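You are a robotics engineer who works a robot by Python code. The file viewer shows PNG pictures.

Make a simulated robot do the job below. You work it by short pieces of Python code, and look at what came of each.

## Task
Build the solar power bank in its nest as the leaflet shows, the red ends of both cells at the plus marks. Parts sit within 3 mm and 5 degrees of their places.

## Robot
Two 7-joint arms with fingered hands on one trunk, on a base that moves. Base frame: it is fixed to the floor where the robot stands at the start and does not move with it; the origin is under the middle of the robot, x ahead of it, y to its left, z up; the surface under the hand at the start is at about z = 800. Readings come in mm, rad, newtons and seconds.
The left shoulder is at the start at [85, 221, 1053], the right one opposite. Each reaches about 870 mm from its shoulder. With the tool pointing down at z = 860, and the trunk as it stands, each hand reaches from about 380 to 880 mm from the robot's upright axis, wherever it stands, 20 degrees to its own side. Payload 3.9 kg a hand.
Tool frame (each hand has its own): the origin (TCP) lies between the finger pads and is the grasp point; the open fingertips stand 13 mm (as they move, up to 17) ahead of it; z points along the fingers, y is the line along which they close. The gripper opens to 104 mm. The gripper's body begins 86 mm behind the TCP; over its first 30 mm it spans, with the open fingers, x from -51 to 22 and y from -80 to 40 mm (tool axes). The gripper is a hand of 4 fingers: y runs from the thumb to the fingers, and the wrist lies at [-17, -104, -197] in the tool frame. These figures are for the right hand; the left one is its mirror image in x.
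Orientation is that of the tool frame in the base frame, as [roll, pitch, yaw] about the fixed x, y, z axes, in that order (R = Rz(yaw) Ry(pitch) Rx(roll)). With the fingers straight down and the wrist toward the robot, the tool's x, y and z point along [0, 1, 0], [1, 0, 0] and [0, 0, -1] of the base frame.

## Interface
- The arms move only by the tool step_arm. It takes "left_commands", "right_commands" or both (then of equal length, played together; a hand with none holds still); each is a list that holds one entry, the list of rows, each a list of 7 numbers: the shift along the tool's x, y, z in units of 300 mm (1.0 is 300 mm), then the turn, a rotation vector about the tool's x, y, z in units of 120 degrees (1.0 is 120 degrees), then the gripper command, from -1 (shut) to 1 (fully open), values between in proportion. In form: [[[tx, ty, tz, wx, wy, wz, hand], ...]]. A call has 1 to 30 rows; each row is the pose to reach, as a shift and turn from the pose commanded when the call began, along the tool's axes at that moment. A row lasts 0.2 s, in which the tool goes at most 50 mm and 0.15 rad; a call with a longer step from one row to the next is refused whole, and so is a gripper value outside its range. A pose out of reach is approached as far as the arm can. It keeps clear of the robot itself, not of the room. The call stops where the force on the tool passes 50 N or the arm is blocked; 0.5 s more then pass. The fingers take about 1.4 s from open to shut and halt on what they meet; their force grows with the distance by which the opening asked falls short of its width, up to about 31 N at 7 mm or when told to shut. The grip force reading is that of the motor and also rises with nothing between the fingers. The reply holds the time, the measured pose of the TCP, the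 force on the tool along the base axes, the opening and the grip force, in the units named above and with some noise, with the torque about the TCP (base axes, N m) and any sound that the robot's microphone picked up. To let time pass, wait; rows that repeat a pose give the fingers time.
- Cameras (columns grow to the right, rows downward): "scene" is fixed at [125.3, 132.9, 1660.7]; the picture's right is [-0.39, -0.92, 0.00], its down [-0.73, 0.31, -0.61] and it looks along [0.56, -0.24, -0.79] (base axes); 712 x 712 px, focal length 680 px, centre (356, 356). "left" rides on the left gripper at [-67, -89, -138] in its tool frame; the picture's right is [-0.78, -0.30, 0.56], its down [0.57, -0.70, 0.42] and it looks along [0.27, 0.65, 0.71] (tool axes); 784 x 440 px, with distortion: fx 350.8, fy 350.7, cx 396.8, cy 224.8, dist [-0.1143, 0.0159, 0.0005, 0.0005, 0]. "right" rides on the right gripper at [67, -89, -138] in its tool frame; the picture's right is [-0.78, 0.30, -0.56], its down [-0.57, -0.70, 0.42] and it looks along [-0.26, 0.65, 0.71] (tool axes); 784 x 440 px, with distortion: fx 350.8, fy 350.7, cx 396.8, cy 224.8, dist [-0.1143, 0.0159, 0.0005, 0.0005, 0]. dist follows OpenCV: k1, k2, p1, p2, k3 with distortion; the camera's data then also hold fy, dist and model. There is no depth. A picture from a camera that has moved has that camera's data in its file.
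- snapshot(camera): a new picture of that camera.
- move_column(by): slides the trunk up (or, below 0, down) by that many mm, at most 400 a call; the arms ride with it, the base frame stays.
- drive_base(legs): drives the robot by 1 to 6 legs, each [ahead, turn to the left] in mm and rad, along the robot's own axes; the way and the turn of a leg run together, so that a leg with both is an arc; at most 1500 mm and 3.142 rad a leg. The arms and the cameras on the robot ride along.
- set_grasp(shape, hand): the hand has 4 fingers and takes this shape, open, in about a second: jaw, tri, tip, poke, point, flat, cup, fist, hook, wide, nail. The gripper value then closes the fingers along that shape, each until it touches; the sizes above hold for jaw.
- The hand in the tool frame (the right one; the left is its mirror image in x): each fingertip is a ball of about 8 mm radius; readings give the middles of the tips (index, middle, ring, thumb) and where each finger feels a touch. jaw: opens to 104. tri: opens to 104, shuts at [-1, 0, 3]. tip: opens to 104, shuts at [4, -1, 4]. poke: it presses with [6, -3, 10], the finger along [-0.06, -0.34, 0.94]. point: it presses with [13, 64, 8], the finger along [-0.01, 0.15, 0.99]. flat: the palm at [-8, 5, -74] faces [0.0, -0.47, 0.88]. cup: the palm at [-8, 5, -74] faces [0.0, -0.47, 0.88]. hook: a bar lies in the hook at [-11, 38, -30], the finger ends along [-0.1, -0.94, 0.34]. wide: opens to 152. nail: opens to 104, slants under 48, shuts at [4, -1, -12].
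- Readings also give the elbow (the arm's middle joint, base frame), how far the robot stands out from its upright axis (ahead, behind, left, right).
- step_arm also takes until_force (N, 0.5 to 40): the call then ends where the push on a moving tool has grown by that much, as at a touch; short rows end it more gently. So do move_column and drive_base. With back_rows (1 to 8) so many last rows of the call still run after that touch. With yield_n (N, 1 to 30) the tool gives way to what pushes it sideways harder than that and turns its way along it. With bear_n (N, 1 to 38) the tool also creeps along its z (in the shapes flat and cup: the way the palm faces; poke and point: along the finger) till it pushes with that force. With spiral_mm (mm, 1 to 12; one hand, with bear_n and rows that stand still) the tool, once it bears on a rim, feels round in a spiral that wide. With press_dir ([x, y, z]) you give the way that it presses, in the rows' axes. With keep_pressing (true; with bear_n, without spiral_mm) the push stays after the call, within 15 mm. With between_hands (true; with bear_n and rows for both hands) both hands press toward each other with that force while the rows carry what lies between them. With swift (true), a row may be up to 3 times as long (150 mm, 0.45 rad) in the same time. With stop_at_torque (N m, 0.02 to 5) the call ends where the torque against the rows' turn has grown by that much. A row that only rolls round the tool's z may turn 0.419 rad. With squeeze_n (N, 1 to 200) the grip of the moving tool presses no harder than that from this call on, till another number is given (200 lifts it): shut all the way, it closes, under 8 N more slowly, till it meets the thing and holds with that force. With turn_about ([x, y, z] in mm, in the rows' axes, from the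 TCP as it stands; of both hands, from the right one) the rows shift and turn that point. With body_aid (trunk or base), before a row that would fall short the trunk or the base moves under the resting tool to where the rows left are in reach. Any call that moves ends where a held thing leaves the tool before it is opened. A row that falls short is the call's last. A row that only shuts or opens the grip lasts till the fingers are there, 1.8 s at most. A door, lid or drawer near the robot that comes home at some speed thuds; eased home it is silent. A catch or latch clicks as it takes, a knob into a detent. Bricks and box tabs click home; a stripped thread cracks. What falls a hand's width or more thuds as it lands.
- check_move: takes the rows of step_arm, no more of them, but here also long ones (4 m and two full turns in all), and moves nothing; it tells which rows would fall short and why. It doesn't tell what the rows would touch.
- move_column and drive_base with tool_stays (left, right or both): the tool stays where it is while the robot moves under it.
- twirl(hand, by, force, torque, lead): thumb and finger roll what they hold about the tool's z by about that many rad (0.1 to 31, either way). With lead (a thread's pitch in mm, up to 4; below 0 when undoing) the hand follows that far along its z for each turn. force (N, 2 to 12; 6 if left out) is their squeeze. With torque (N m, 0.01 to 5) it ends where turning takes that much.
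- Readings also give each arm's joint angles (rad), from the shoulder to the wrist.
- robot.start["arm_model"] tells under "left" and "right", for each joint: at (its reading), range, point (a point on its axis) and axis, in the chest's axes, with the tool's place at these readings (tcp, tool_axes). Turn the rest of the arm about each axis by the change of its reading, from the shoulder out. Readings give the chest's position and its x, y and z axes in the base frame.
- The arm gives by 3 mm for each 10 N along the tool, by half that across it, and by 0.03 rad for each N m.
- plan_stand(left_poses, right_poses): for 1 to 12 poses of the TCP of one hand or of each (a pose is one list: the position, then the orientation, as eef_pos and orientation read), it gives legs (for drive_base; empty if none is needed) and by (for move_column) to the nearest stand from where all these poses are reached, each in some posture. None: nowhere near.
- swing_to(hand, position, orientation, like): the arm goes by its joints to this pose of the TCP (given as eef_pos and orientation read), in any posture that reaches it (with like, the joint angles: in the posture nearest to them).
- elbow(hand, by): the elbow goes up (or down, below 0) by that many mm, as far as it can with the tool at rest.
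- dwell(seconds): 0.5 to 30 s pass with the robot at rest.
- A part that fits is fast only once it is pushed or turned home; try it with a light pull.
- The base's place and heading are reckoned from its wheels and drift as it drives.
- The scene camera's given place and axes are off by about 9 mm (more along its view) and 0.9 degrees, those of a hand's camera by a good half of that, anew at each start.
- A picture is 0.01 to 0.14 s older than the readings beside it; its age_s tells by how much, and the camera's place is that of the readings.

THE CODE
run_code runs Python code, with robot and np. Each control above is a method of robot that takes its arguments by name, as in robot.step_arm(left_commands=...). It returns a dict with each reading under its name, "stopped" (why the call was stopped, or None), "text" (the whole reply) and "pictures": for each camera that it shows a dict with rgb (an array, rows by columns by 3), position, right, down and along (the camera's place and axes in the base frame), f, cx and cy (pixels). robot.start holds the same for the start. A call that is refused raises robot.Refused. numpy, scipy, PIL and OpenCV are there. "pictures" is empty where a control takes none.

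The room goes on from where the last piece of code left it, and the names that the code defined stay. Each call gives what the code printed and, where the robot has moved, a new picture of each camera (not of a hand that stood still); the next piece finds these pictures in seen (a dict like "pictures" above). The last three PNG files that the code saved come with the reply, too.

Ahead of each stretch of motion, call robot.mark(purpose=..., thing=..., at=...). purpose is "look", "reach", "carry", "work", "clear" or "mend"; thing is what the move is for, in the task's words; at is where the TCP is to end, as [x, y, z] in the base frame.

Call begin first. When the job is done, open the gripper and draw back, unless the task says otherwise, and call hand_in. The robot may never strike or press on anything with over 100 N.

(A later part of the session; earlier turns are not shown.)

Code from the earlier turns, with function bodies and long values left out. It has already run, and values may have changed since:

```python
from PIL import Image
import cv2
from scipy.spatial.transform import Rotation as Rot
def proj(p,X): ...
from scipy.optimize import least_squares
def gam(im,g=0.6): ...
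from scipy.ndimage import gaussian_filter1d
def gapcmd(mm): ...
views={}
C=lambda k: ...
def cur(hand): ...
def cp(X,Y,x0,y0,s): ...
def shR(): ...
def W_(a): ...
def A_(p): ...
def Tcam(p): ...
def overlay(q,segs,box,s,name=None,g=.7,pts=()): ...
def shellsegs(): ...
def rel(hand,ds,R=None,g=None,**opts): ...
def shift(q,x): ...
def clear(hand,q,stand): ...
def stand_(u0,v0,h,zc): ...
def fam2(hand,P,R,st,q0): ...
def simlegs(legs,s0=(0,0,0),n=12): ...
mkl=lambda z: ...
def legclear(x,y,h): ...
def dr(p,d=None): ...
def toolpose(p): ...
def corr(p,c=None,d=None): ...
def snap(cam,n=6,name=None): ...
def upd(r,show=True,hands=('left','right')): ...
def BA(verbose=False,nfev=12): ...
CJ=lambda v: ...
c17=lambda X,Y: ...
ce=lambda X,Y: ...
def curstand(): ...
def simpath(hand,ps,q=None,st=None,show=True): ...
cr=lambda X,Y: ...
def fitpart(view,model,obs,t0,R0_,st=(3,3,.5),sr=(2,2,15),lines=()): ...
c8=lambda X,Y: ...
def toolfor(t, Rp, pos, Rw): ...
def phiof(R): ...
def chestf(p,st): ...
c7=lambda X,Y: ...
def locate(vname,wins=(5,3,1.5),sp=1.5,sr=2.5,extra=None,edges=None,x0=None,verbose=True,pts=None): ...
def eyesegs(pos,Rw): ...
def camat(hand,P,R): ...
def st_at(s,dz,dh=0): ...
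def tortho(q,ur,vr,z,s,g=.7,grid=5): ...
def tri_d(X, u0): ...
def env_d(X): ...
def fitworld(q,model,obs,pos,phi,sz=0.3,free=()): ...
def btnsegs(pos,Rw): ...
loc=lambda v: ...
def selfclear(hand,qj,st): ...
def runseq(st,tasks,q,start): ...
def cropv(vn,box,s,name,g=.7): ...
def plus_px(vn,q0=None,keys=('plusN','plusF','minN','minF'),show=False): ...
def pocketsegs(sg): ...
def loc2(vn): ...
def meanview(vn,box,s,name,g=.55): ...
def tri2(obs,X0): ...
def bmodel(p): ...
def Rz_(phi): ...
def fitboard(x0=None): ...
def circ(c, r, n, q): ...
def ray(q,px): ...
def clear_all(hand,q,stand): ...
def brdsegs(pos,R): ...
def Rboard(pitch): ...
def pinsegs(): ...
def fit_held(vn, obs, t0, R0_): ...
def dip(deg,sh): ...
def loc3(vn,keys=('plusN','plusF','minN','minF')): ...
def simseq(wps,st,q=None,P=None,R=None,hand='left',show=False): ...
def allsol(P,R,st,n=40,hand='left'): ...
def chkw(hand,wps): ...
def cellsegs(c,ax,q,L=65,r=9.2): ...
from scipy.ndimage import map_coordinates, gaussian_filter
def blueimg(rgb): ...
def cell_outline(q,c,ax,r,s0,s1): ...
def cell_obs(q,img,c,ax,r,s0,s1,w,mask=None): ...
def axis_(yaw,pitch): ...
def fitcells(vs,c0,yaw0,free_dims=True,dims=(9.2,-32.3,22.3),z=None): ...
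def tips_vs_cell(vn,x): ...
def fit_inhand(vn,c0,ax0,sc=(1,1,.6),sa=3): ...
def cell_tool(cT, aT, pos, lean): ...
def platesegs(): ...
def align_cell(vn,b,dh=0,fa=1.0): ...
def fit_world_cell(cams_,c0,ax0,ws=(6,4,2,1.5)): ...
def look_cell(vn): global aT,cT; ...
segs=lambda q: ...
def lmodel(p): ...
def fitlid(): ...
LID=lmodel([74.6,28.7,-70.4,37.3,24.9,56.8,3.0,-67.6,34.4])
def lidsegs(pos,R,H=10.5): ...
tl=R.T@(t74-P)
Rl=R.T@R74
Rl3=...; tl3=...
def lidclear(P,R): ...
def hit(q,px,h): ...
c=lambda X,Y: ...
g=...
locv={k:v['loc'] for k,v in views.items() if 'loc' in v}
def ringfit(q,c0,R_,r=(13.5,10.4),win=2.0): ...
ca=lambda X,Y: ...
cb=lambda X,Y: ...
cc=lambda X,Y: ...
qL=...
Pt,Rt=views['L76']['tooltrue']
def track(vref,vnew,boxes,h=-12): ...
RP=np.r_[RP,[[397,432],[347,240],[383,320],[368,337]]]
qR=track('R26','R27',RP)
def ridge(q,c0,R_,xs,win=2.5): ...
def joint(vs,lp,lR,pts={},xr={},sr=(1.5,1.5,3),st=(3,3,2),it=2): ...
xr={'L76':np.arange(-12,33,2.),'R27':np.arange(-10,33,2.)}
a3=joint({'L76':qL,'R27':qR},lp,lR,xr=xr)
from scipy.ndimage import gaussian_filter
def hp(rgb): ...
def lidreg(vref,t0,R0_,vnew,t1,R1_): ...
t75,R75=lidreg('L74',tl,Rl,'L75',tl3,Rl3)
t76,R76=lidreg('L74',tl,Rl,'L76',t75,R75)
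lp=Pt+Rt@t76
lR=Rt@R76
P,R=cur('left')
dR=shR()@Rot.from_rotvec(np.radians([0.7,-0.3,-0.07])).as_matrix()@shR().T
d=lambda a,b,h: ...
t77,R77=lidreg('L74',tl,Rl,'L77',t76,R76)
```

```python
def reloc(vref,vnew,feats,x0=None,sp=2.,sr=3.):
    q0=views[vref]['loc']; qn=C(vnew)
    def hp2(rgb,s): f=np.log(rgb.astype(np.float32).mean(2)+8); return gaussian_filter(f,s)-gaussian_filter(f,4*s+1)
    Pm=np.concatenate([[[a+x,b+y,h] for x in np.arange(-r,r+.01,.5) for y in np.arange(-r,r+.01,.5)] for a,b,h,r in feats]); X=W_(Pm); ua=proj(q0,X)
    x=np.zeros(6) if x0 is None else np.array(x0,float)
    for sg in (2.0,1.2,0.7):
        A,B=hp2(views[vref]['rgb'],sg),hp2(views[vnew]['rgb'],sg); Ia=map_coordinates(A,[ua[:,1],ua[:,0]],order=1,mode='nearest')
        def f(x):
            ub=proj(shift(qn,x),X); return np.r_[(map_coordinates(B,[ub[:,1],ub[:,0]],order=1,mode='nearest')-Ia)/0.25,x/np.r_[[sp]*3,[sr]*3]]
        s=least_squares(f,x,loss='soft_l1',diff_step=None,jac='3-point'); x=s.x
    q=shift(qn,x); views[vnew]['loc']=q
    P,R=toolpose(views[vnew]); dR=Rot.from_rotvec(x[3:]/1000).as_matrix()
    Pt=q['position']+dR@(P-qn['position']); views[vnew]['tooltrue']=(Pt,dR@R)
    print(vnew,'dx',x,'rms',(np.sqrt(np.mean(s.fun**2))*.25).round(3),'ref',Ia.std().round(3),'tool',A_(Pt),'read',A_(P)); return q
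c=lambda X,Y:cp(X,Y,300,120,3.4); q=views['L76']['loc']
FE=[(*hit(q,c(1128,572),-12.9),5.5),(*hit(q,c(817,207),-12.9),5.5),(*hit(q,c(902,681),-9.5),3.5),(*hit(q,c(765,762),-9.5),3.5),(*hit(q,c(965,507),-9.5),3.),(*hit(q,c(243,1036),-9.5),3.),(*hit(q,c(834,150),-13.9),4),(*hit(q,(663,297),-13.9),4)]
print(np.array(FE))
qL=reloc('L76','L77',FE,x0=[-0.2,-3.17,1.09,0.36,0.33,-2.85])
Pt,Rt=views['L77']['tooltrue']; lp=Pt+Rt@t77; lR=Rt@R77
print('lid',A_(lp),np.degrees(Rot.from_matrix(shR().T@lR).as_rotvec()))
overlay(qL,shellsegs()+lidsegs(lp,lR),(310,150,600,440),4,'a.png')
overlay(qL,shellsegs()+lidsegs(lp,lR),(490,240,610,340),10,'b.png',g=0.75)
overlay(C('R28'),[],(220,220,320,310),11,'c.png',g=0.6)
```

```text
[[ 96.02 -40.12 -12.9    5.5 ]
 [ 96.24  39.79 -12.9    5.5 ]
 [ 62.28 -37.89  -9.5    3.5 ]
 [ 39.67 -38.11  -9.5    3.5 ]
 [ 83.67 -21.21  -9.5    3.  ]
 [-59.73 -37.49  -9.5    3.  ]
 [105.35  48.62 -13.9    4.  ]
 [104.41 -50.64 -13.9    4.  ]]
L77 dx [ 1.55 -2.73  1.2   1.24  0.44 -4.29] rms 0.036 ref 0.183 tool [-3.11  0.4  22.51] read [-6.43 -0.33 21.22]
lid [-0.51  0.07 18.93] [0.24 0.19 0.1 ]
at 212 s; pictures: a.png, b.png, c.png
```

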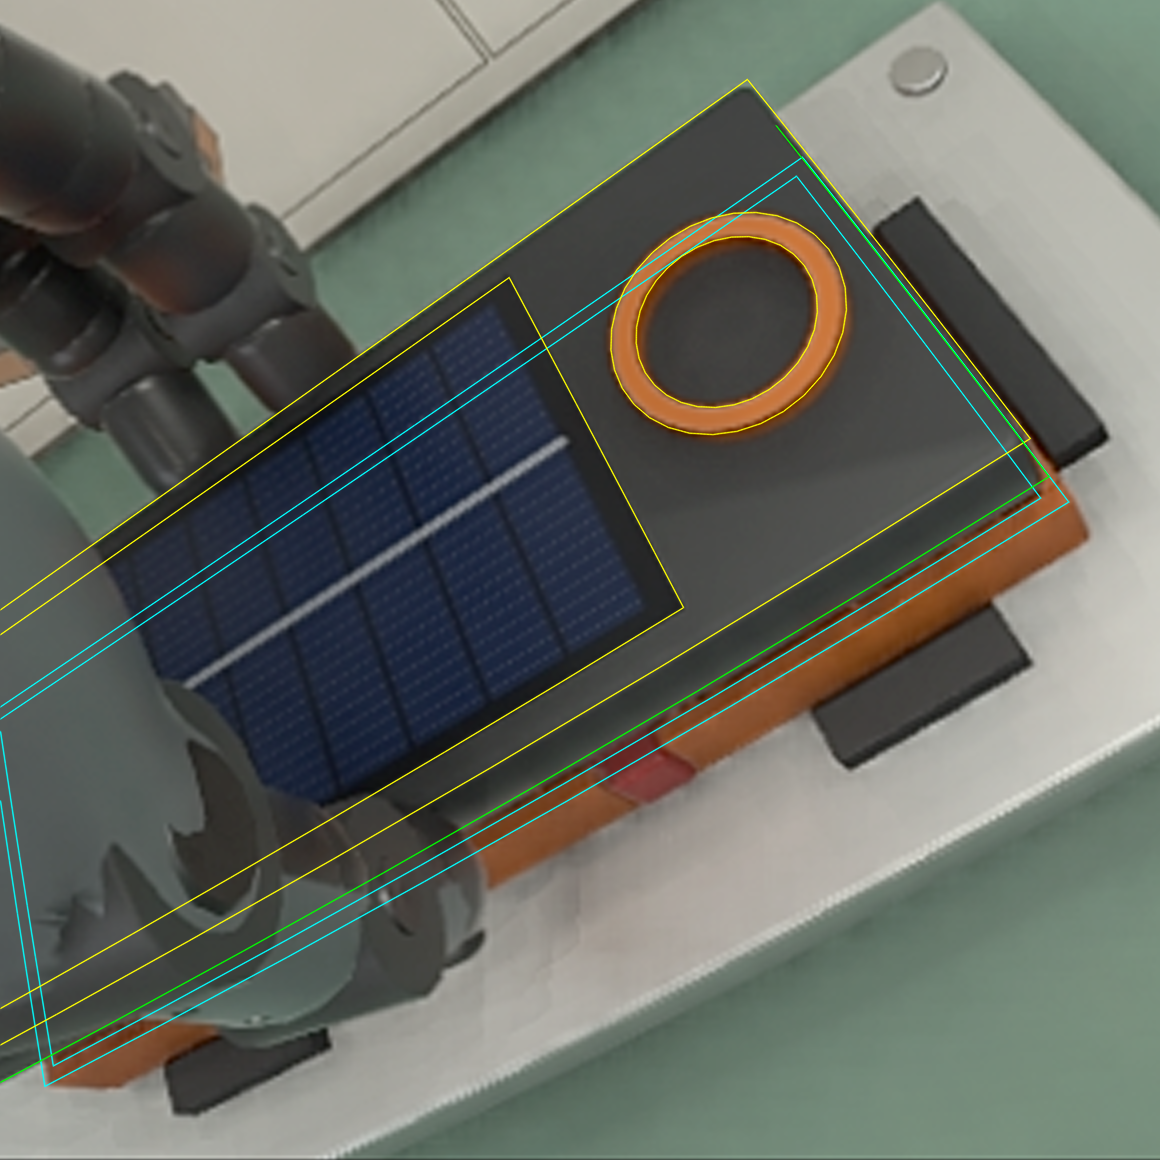

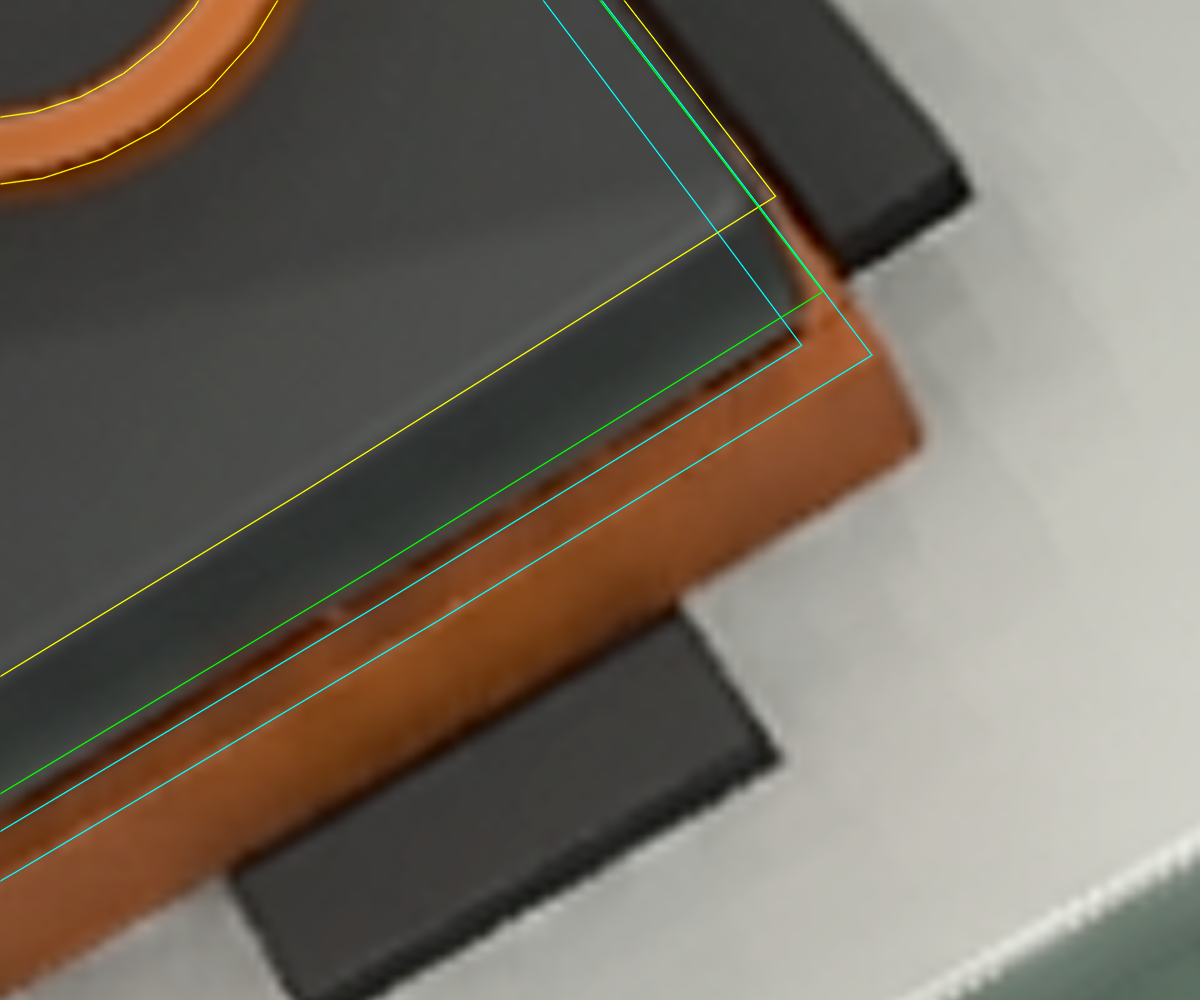

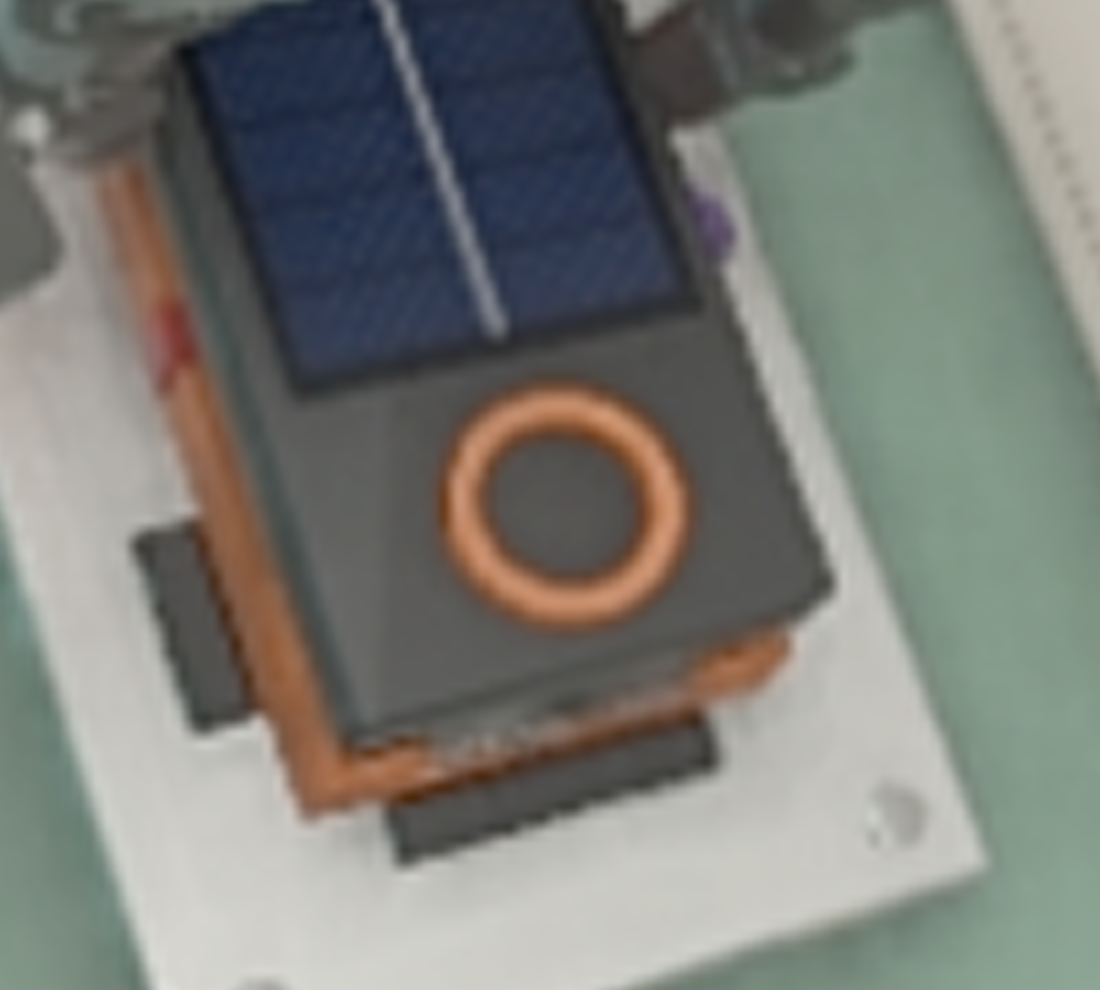

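```python
r=rel('left',[d(0.8,0,-2),d(0.8,0,-4),d(0.8,0,-6),d(0.8,0,-8),d(0.8,0,-10),d(0.8,0,-11.5)],g=-1,until_force=4)
snap('left',6,'L78'); snap('right',8,'R29')
t78,R78=lidreg('L74',tl,Rl,'L78',t77,R77)
qL=reloc('L76','L78',FE,x0=[1.55,-2.73,1.2,1.24,0.44,-4.29])
Pt,Rt=views['L78']['tooltrue']; lp=Pt+Rt@t78; lR=Rt@R78
print('lid',A_(lp),np.degrees(Rot.from_matrix(shR().T@lR).as_rotvec()))
overlay(qL,[],(300,150,620,440),3.6,'a.png')
overlay(qL,shellsegs()+lidsegs(lp,lR),(490,240,610,340),10,'b.png',g=0.75)
overlay(C('R29'),[],(220,220,320,310),11,'c.png',g=0.6)
```

```text
t 213.4 stopped: stopped in row 6 (left hand): the force on the tool changed by as much as was asked; the commanded pose now lies on the row's line, as far along as the tool got
left xyz [ 605.2 -186.4  839.8] uvz [395.24 494.77 839.8 ] phi 0.0 zaxis [ 0.02 -0.   -1.  ] F [0.4, -0.2, 1.4] gap 51.0 gf 12.2
  > left_touch: [[-10.6, 28.1, 3.9], [10.3, 28.2, 4.0], -, [0.7, -29.5, 2.4]]
  > left joints allow a turn about the tool's z of: [5.236, -0.698]
  > stopped in row 6 (left hand): the force on the tool changed by as much as was asked; the commanded pose now lies on the row's line, as far along as the tool got
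   cam-derived uvz [392.16 493.   840.11] shell [-4.86 -0.17 14.58] phi 0.21 [0.0173, 0.0011, -0.9998] tips [[-9.7, 33.4, 4.0], [11.3, 32.1, 4.4], [29.8, -3.9, -65.3], [1.2, -36.3, 3.0]] q [0.204, 0.344, -1.004, 1.864, -0.312, -1.737, 1.641]
L78 t [-2.47 -0.43  3.16] rot vs ref [-0.44  0.19 -0.4 ] rms 0.84 ref rms 3.18
L78 dx [ 1.53 -1.6   0.95 -2.25  1.31 -2.37] rms 0.04 ref 0.183 tool [-2.39  0.55 15.24] read [-4.86 -0.17 14.58]
lid [ 0.1   0.17 12.1 ] [ 0.02 -0.07 -0.04]
at 213 s; pictures: scene, left, a.png, b.png, c.png
```

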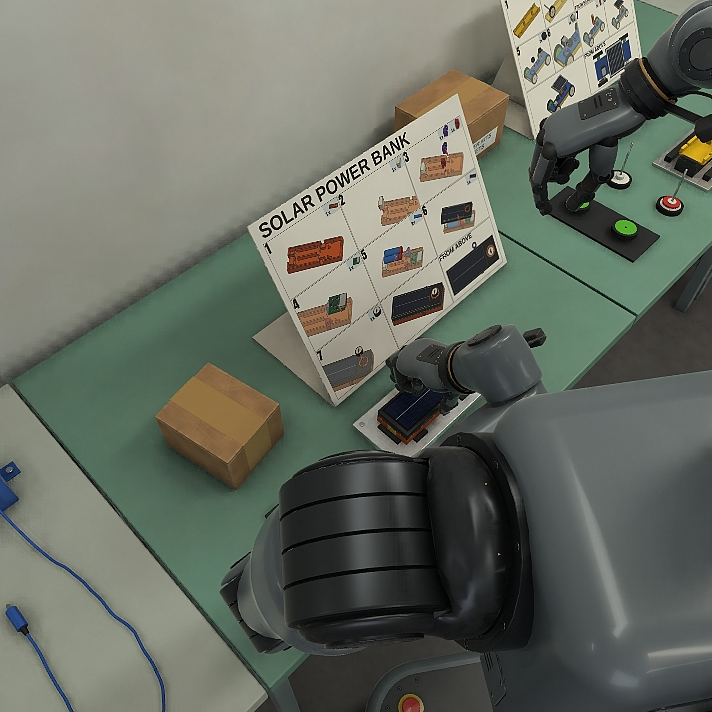

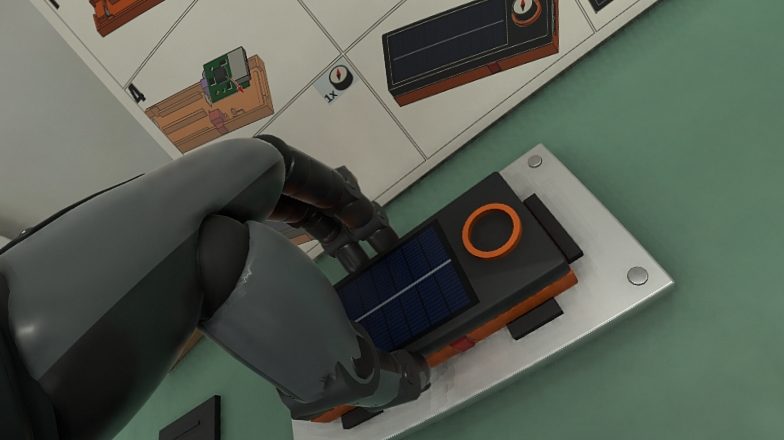

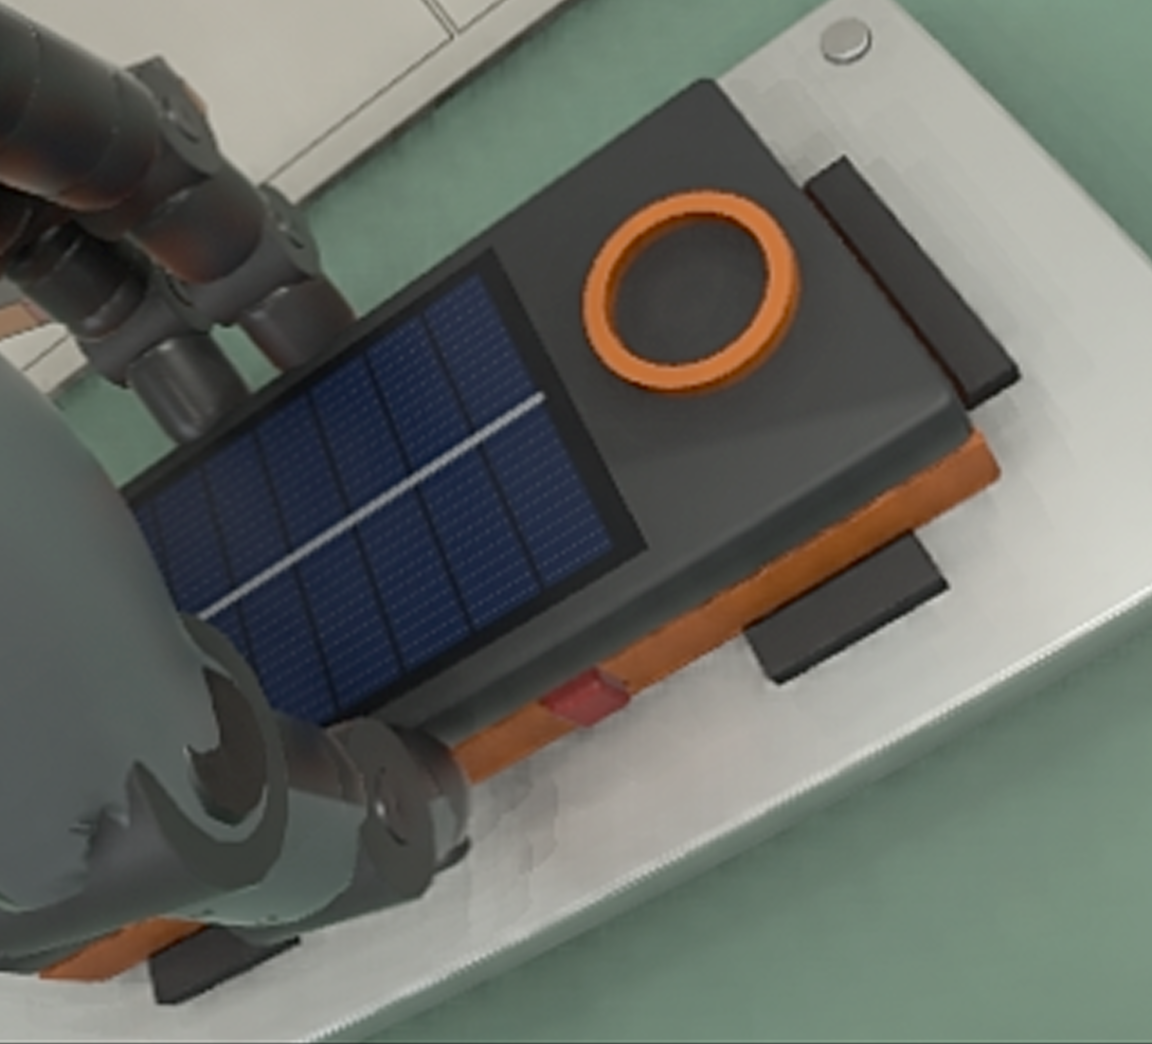

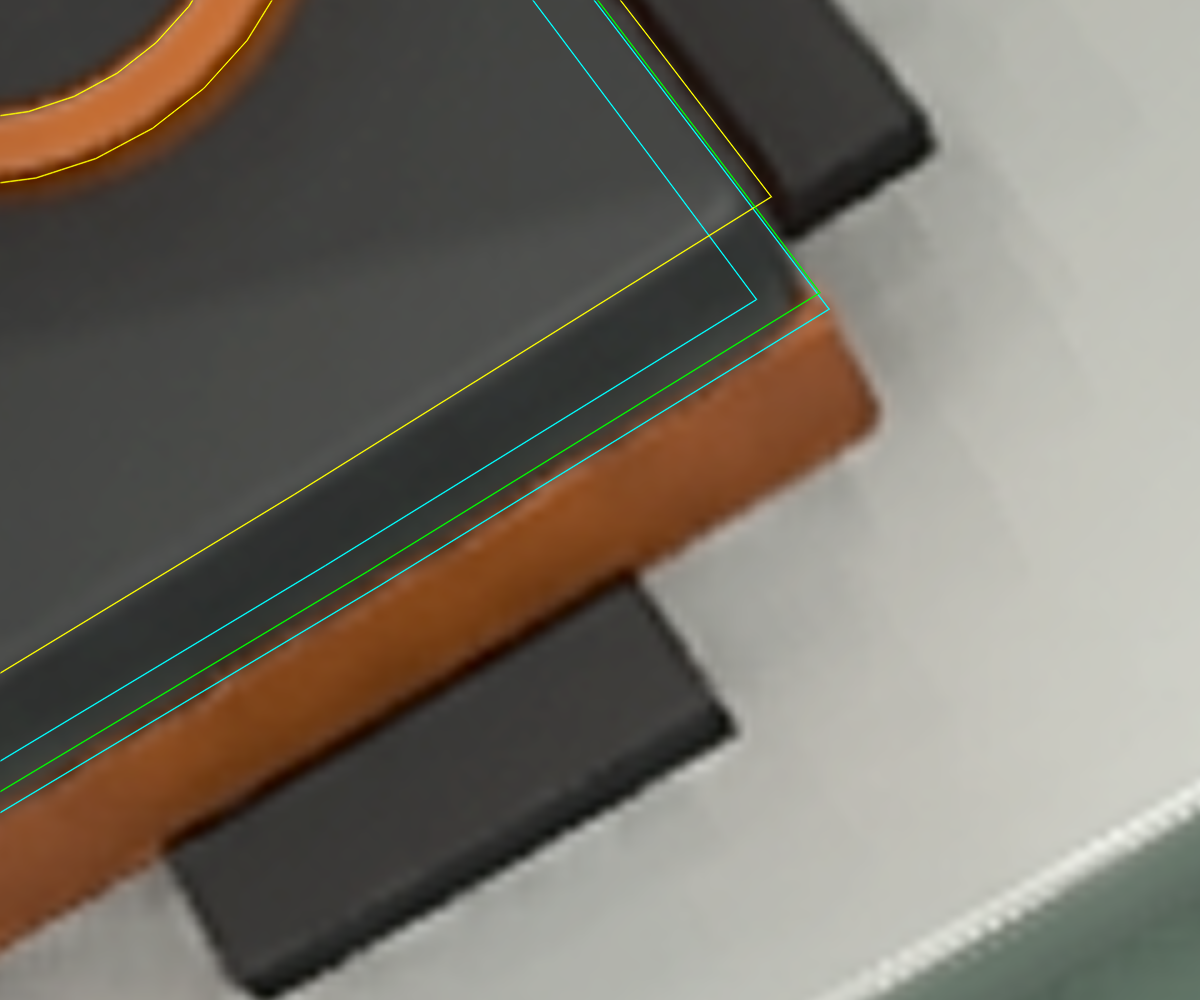

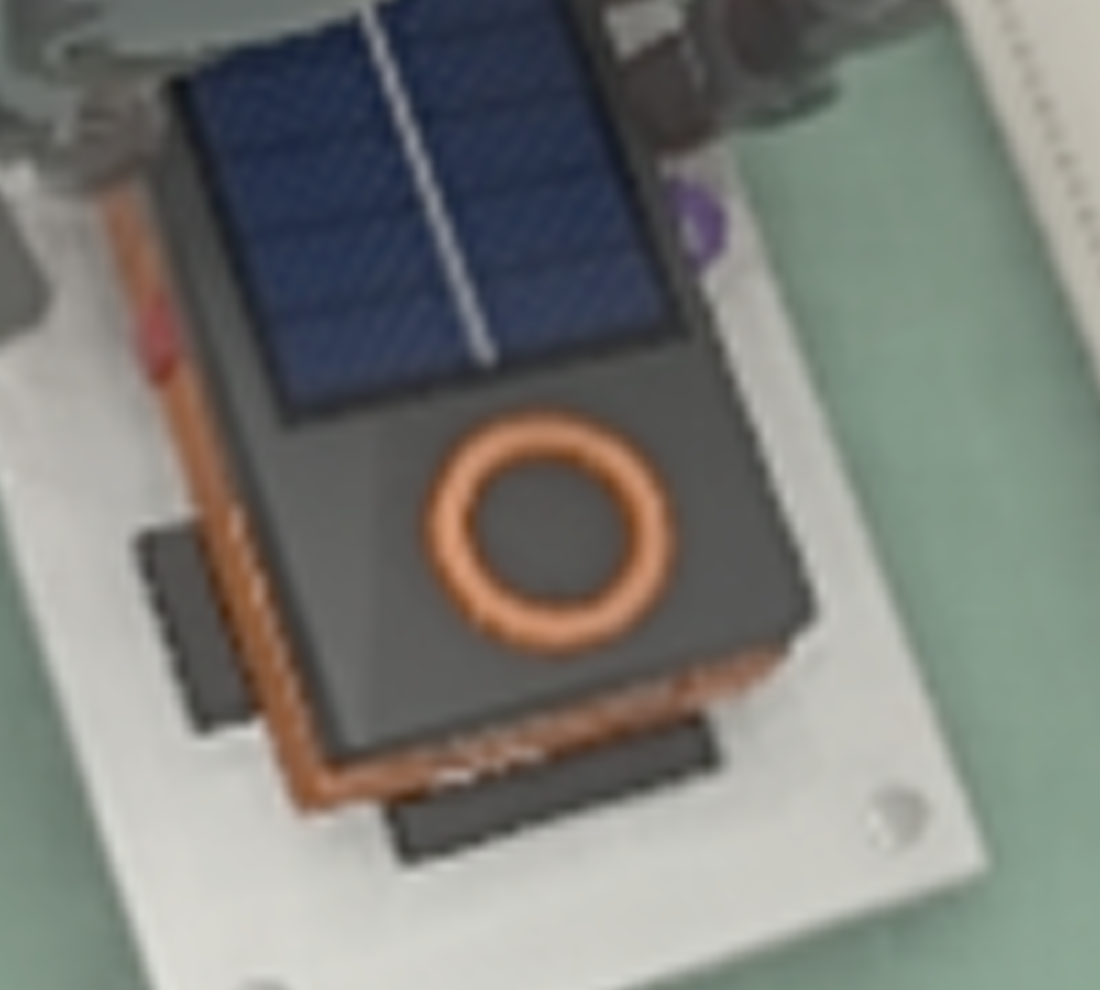

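```python
robot.mark(purpose='work',thing='lid with the solar panel',at=[round(float(x)) for x in W_([-3,0,24])])
g0=gapcmd(65)
r=rel('left',[d(0,0,0),d(0,0,6),d(0,0,13),d(0,0,17),d(0,0,17)],g=[g0,g0,g0,gapcmd(50),-1])
snap('left',6,'L79'); snap('right',8,'R30')
qL=reloc('L76','L79',FE,x0=[1.53,-1.6,0.95,-2.25,1.31,-2.37])
overlay(qL,lidsegs(lp,lR),(300,150,620,440),3.6,'a.png')
overlay(C('R30'),[],(200,170,320,310),8,'c.png',g=0.6)
```

```text
t 217.9 stopped: None
left xyz [ 605.5 -187.1  856.6] uvz [396.  494.8 856.6] phi 0.0 zaxis [ 0.02 -0.   -1.  ] F [-0.8, -0.5, -0.2] gap 0.2 gf 8.6
  > left joints allow a turn about the tool's z of: [5.236, -0.524]
  > heard: snap
   cam-derived uvz [392.75 493.77 857.16] shell [-4.28  0.59 31.63] phi 0.24 [0.0172, -0.0004, -0.9999] tips [[-6.6, 5.1, 4.0], [10.9, 4.4, 3.7], [30.4, -6.9, -53.7], [0.1, -8.0, 2.5]] q [0.211, 0.339, -0.99, 1.902, -0.311, -1.777, 1.613]
L79 dx [ 0.15 -1.73 -0.2   0.92  0.32 -3.17] rms 0.03 ref 0.183 tool [-2.46  0.31 31.51] read [-4.28  0.59 31.63]
at 218 s; pictures: scene, left, a.png, c.png
```

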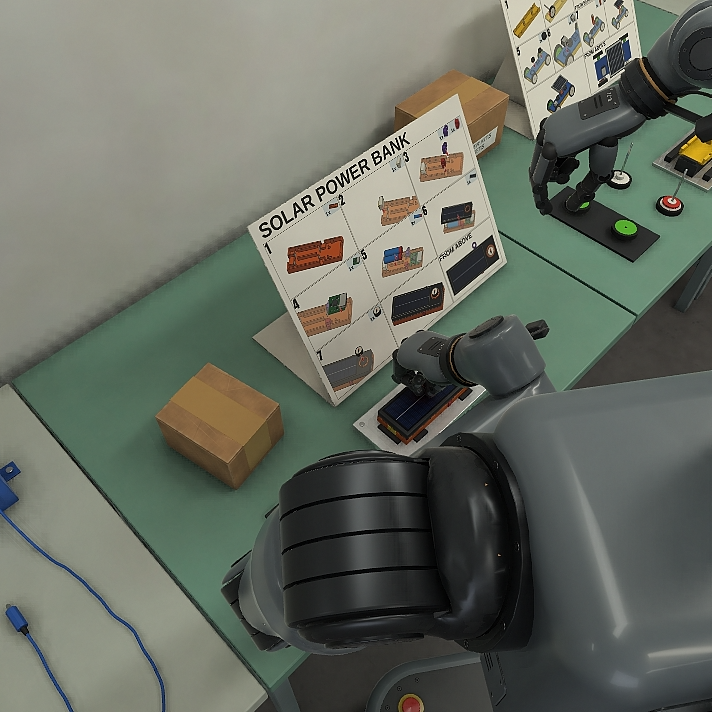

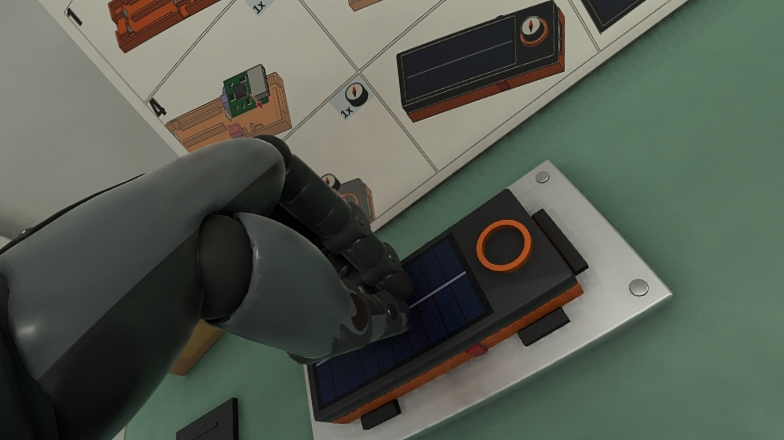

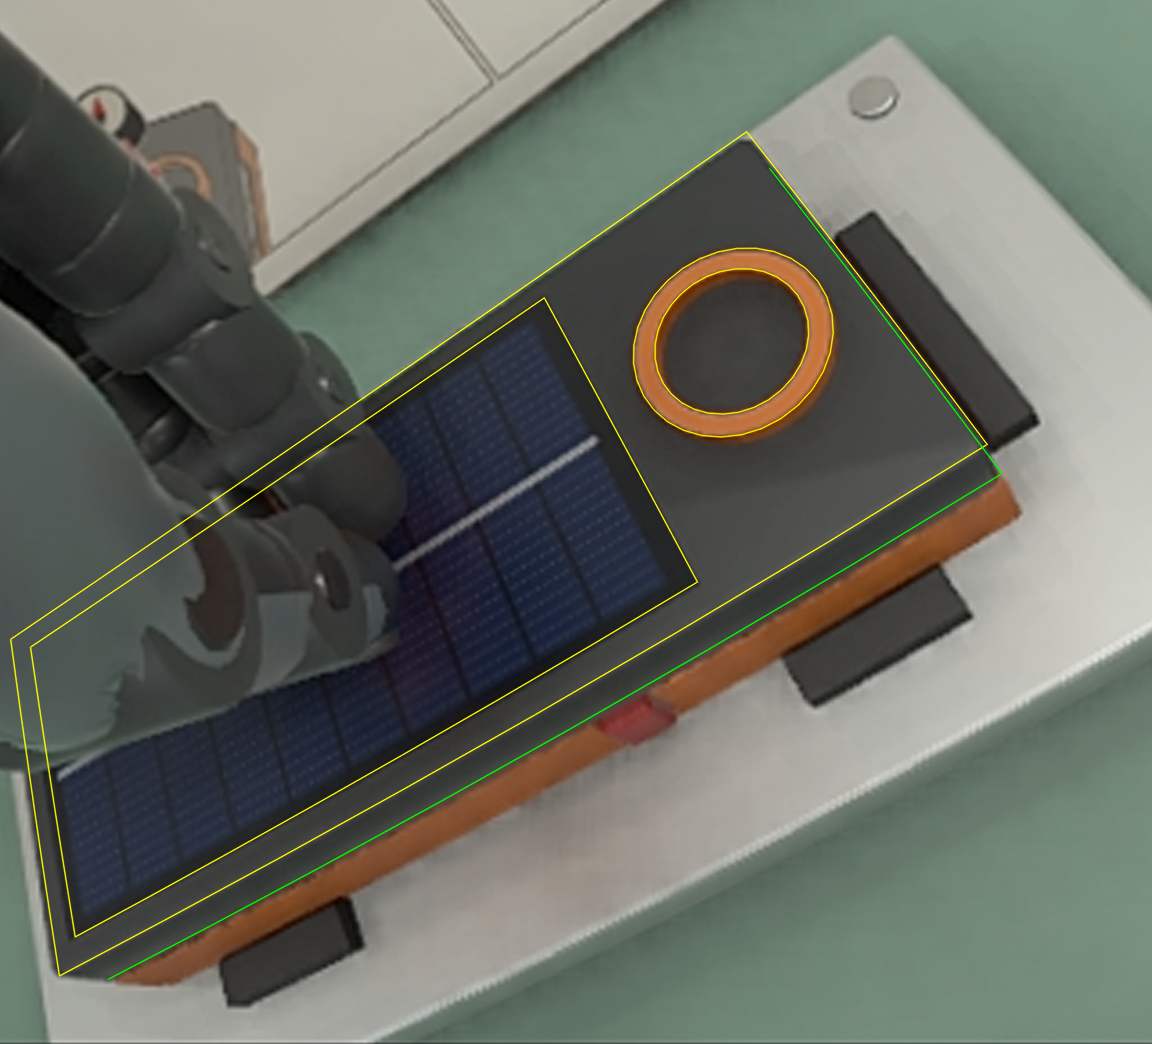

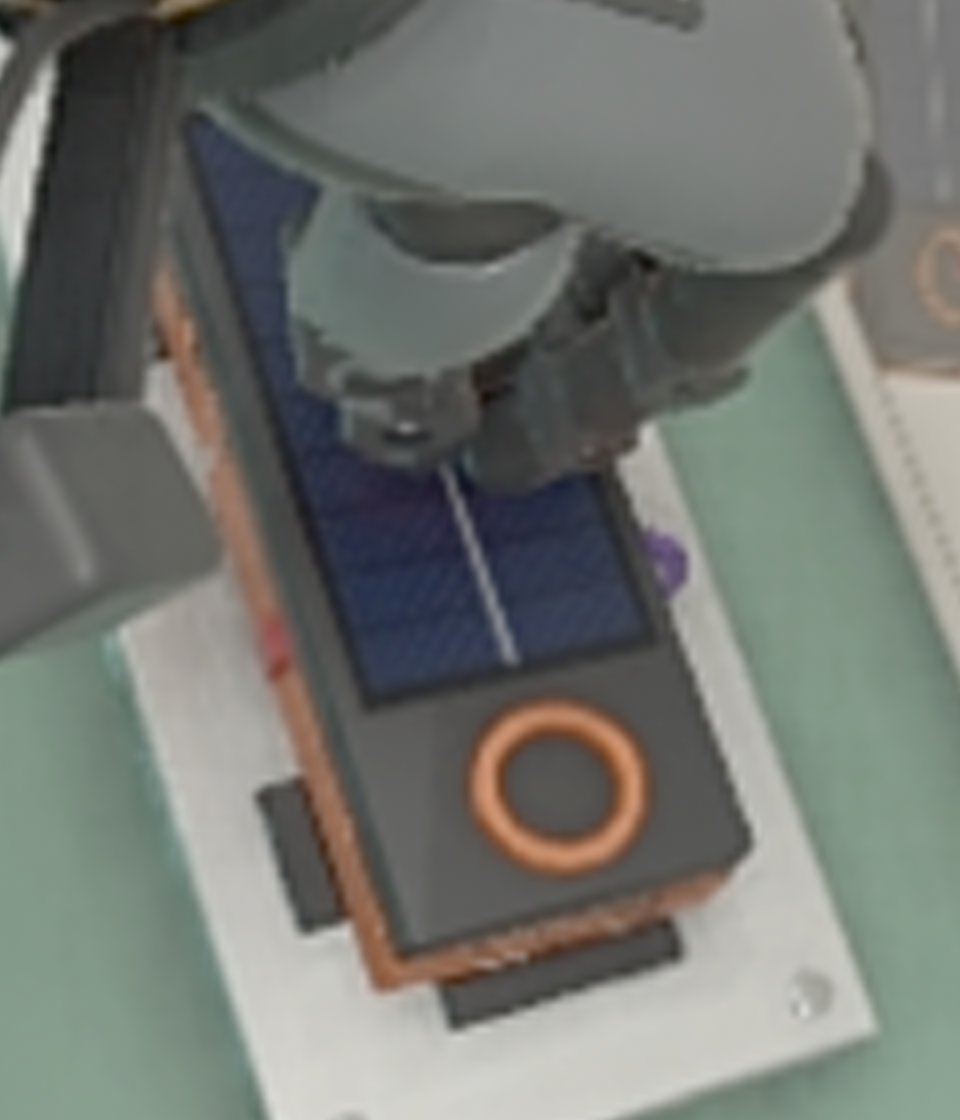

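```python
print([l for l in r['text'].split('\n') if 'heard' in l or 'stop' in l], r.get('heard'))
r=rel('left',[d(0,0,-z) for z in (4,7,9,11,13,15,17,19,21)],g=-1,until_force=25)
print([l for l in r['text'].split('\n') if 'heard' in l or 'stop' in l])
snap('left',6,'L80'); snap('right',8,'R31')
qL=reloc('L76','L80',FE,x0=[0.15,-1.73,-0.2,0.92,0.32,-3.17])
overlay(qL,lidsegs(lp,lR),(290,150,620,440),3.6,'a.png')
overlay(C('R31'),[],(200,170,320,310),8,'c.png',g=0.6)
```

```text
['heard: snap'] snap
t 220.2 stopped: stopped in row 9 (left hand): the force on the tool changed by as much as was asked; the commanded pose now lies on the row's line, as far along as the tool got
left xyz [ 606.8 -186.9  850.9] uvz [396.29 496.08 850.9 ] phi -0.0 zaxis [ 0.03 -0.01 -1.  ] F [1.1, -0.8, 2.1] gap 0.2 gf 11.5
  > left joints allow a turn about the tool's z of: [5.236, -0.524]
  > stopped in row 9 (left hand): the force on the tool changed by as much as was asked; the commanded pose now lies on the row's line, as far along as the tool got
   cam-derived uvz [392.07 494.82 851.54] shell [-4.95  1.64 26.02] phi 0.20 [0.0248, -0.0086, -0.9997] tips [[-6.8, 4.0, 3.8], [10.7, 1.2, 2.4], [29.5, -4.0, -64.9], [1.8, -4.9, 2.2]] q [0.202, 0.339, -0.986, 1.89, -0.321, -1.752, 1.62]
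["stopped in row 9 (left hand): the force on the tool changed by as much as was asked; the commanded pose now lies on the row's line, as far along as the tool got"]
L80 dx [ 1.18 -3.14  0.87  0.33  0.42 -2.1 ] rms 0.033 ref 0.183 tool [-1.48  1.68 26.89] read [-4.95  1.64 26.02]
at 220 s; pictures: scene, left, a.png, c.png
```

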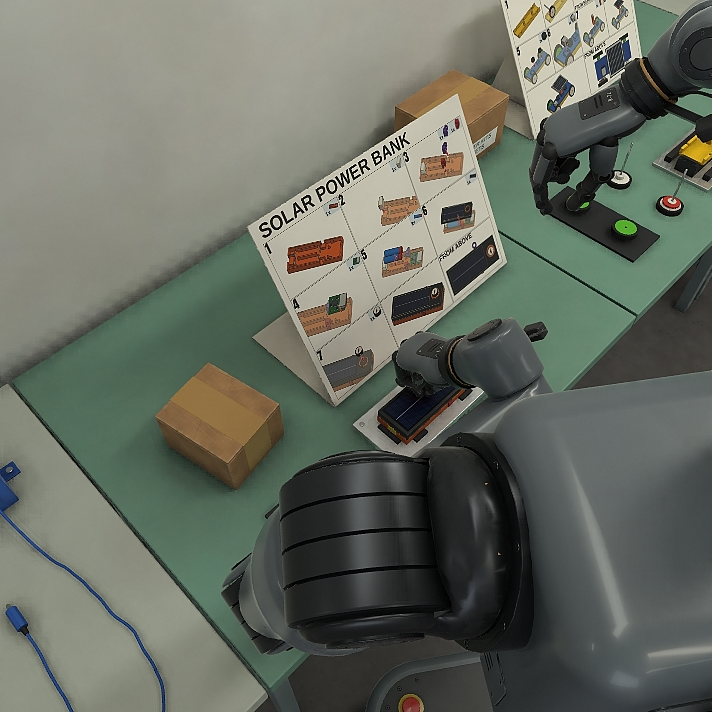

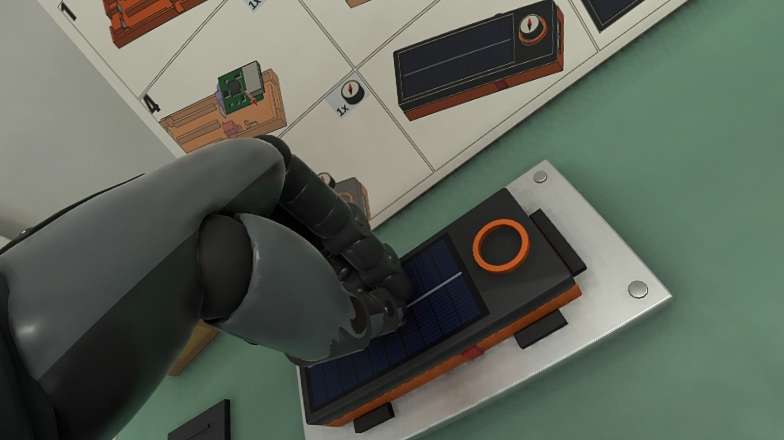

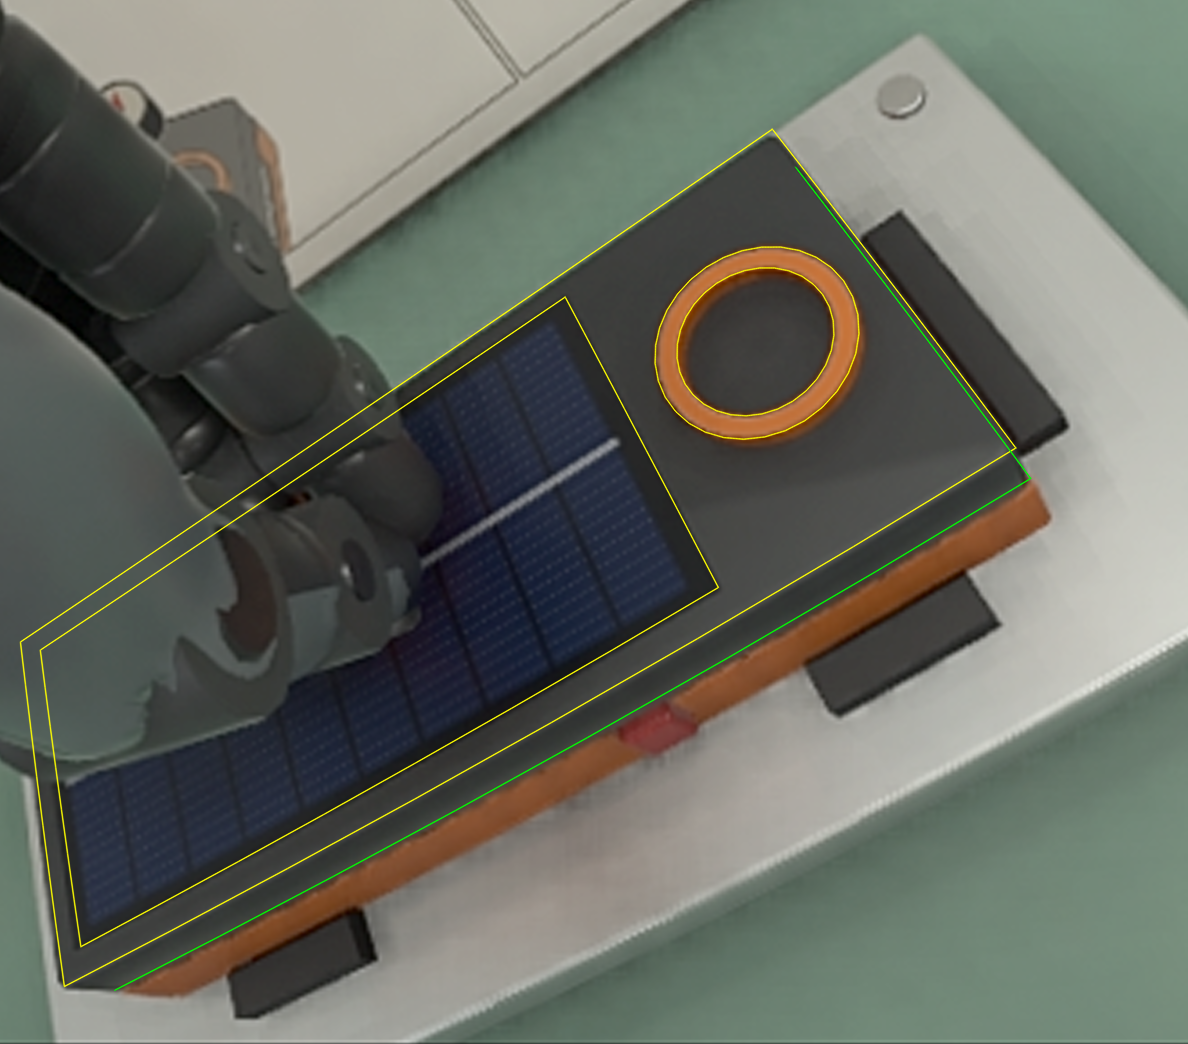

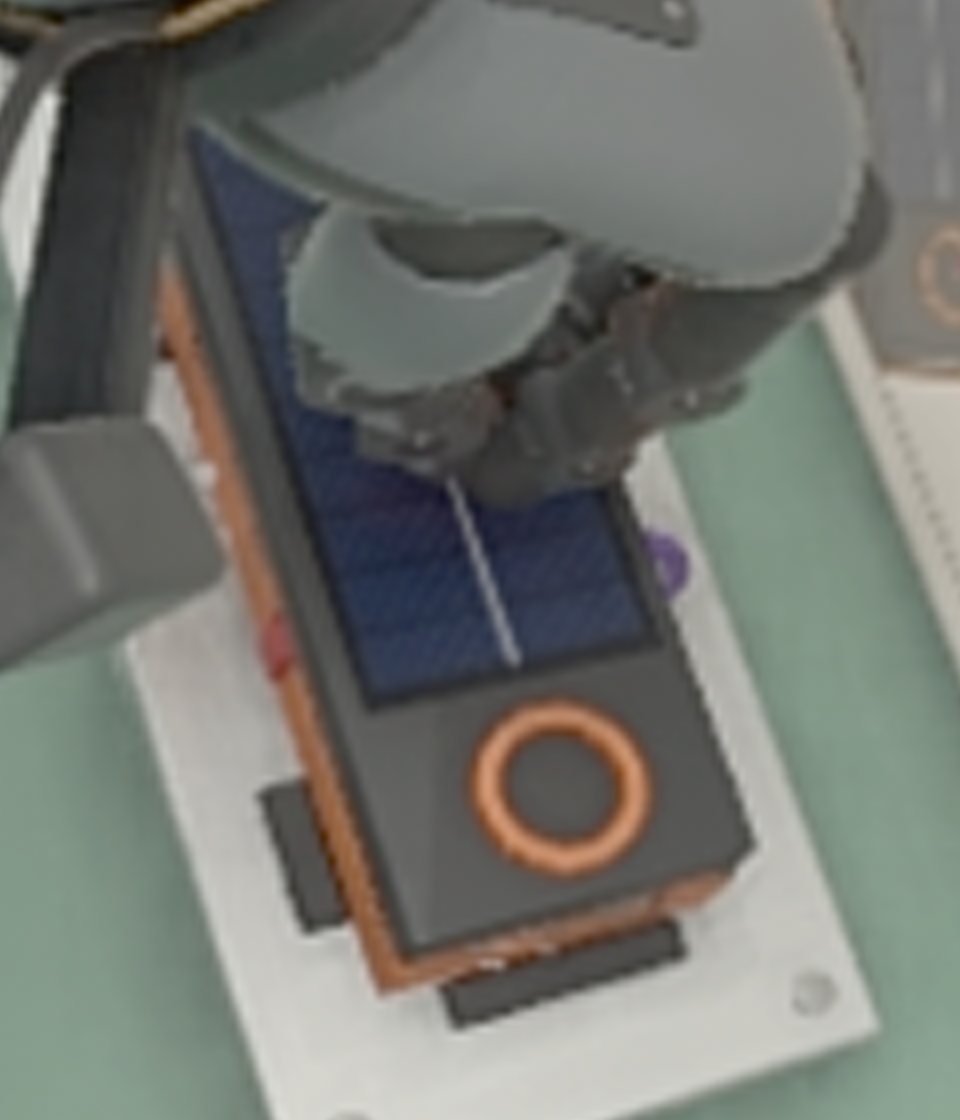

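```python
def lidreg_w(vref,t0,R0_,vnew,lp,lR):
    Pt,Rt=views[vnew]['tooltrue']
    qa=Tcam(views[vref]); qb=views[vnew]['loc']; A,B=hp(views[vref]['rgb']),hp(views[vnew]['rgb'])
    pan=np.array([[x,y,0.3] for x in np.arange(-8,40,.4) for y in np.arange(-26.5,26.5,.4) if x>22 or y<-12])
    rg=np.array([[56.8+r*np.cos(t),r*np.sin(t),3] for r in np.arange(9,15,.4) for t in np.linspace(0,2*np.pi,180)])
    Pm=np.r_[pan,rg]; ua=proj(qa,t0+Pm@R0_.T)
    m=np.zeros((440,784),np.uint8); cv2.fillPoly(m,[np.array([(0,0),(300,200),(345,290),(362,322),(385,345),(410,350),(430,370),(430,440),(0,440)],np.int32)],1); m=cv2.dilate(m,np.ones((9,9),np.uint8))
    ok=m[ua[:,1].astype(int),ua[:,0].astype(int)]==0; Pm=Pm[ok]; ua=ua[ok]
    Ia=map_coordinates(A,[ua[:,1],ua[:,0]],order=1)
    def f(x):
        ub=proj(qb,lp+x[:3]+Pm@(lR@Rot.from_rotvec(x[3:6]/100).as_matrix()).T)
        return (map_coordinates(B,[ub[:,1],ub[:,0]],order=1)*(1+x[6])-Ia)/0.05
    s=least_squares(f,np.zeros(7),loss='soft_l1',jac='3-point'); t=lp+s.x[:3]; R=lR@Rot.from_rotvec(s.x[3:6]/100).as_matrix()
    print(vnew,A_(t),np.degrees(Rot.from_matrix(shR().T@R).as_rotvec()),'ring',A_(t+R@[56.8,0,3])); return t,R
for v in ('L78','L79','L80'): o=lidreg_w('L74',tl,Rl,v,lp,lR)
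def side(q,ar,hr,b,s):
    a=np.arange(ar[0],ar[1],1/s); h=np.arange(hr[1],hr[0],-1/s); A,H=np.meshgrid(a,h)
    u=proj(q,W_(np.stack([A.ravel(),np.full(A.size,b),H.ravel()],1))).astype(np.float32)
    return cv2.remap(gam(q['rgb'],.7),u[:,0].reshape(A.shape),u[:,1].reshape(A.shape),cv2.INTER_CUBIC)
ims=[side(views[v]['loc'],(-80,80),(-16,16),-29,8) for v in ('L77','L78','L79','L80')]
for im in ims: im[128,::8]=(0,255,255)
Image.fromarray(np.vstack(ims)).save('a.png')
```

```text
L78 [ 0.1   0.15 12.16] [-0.02 -0.01 -0.03] ring [56.9   0.12 15.17]
L79 [ 0.13 -0.02 11.94] [0.17 0.11 0.05] ring [56.93  0.02 14.83]
L80 [ 0.27 -0.11 11.99] [ 0.12 -0.04  0.01] ring [57.07 -0.11 15.03]
at 220 s; pictures: a.png
```

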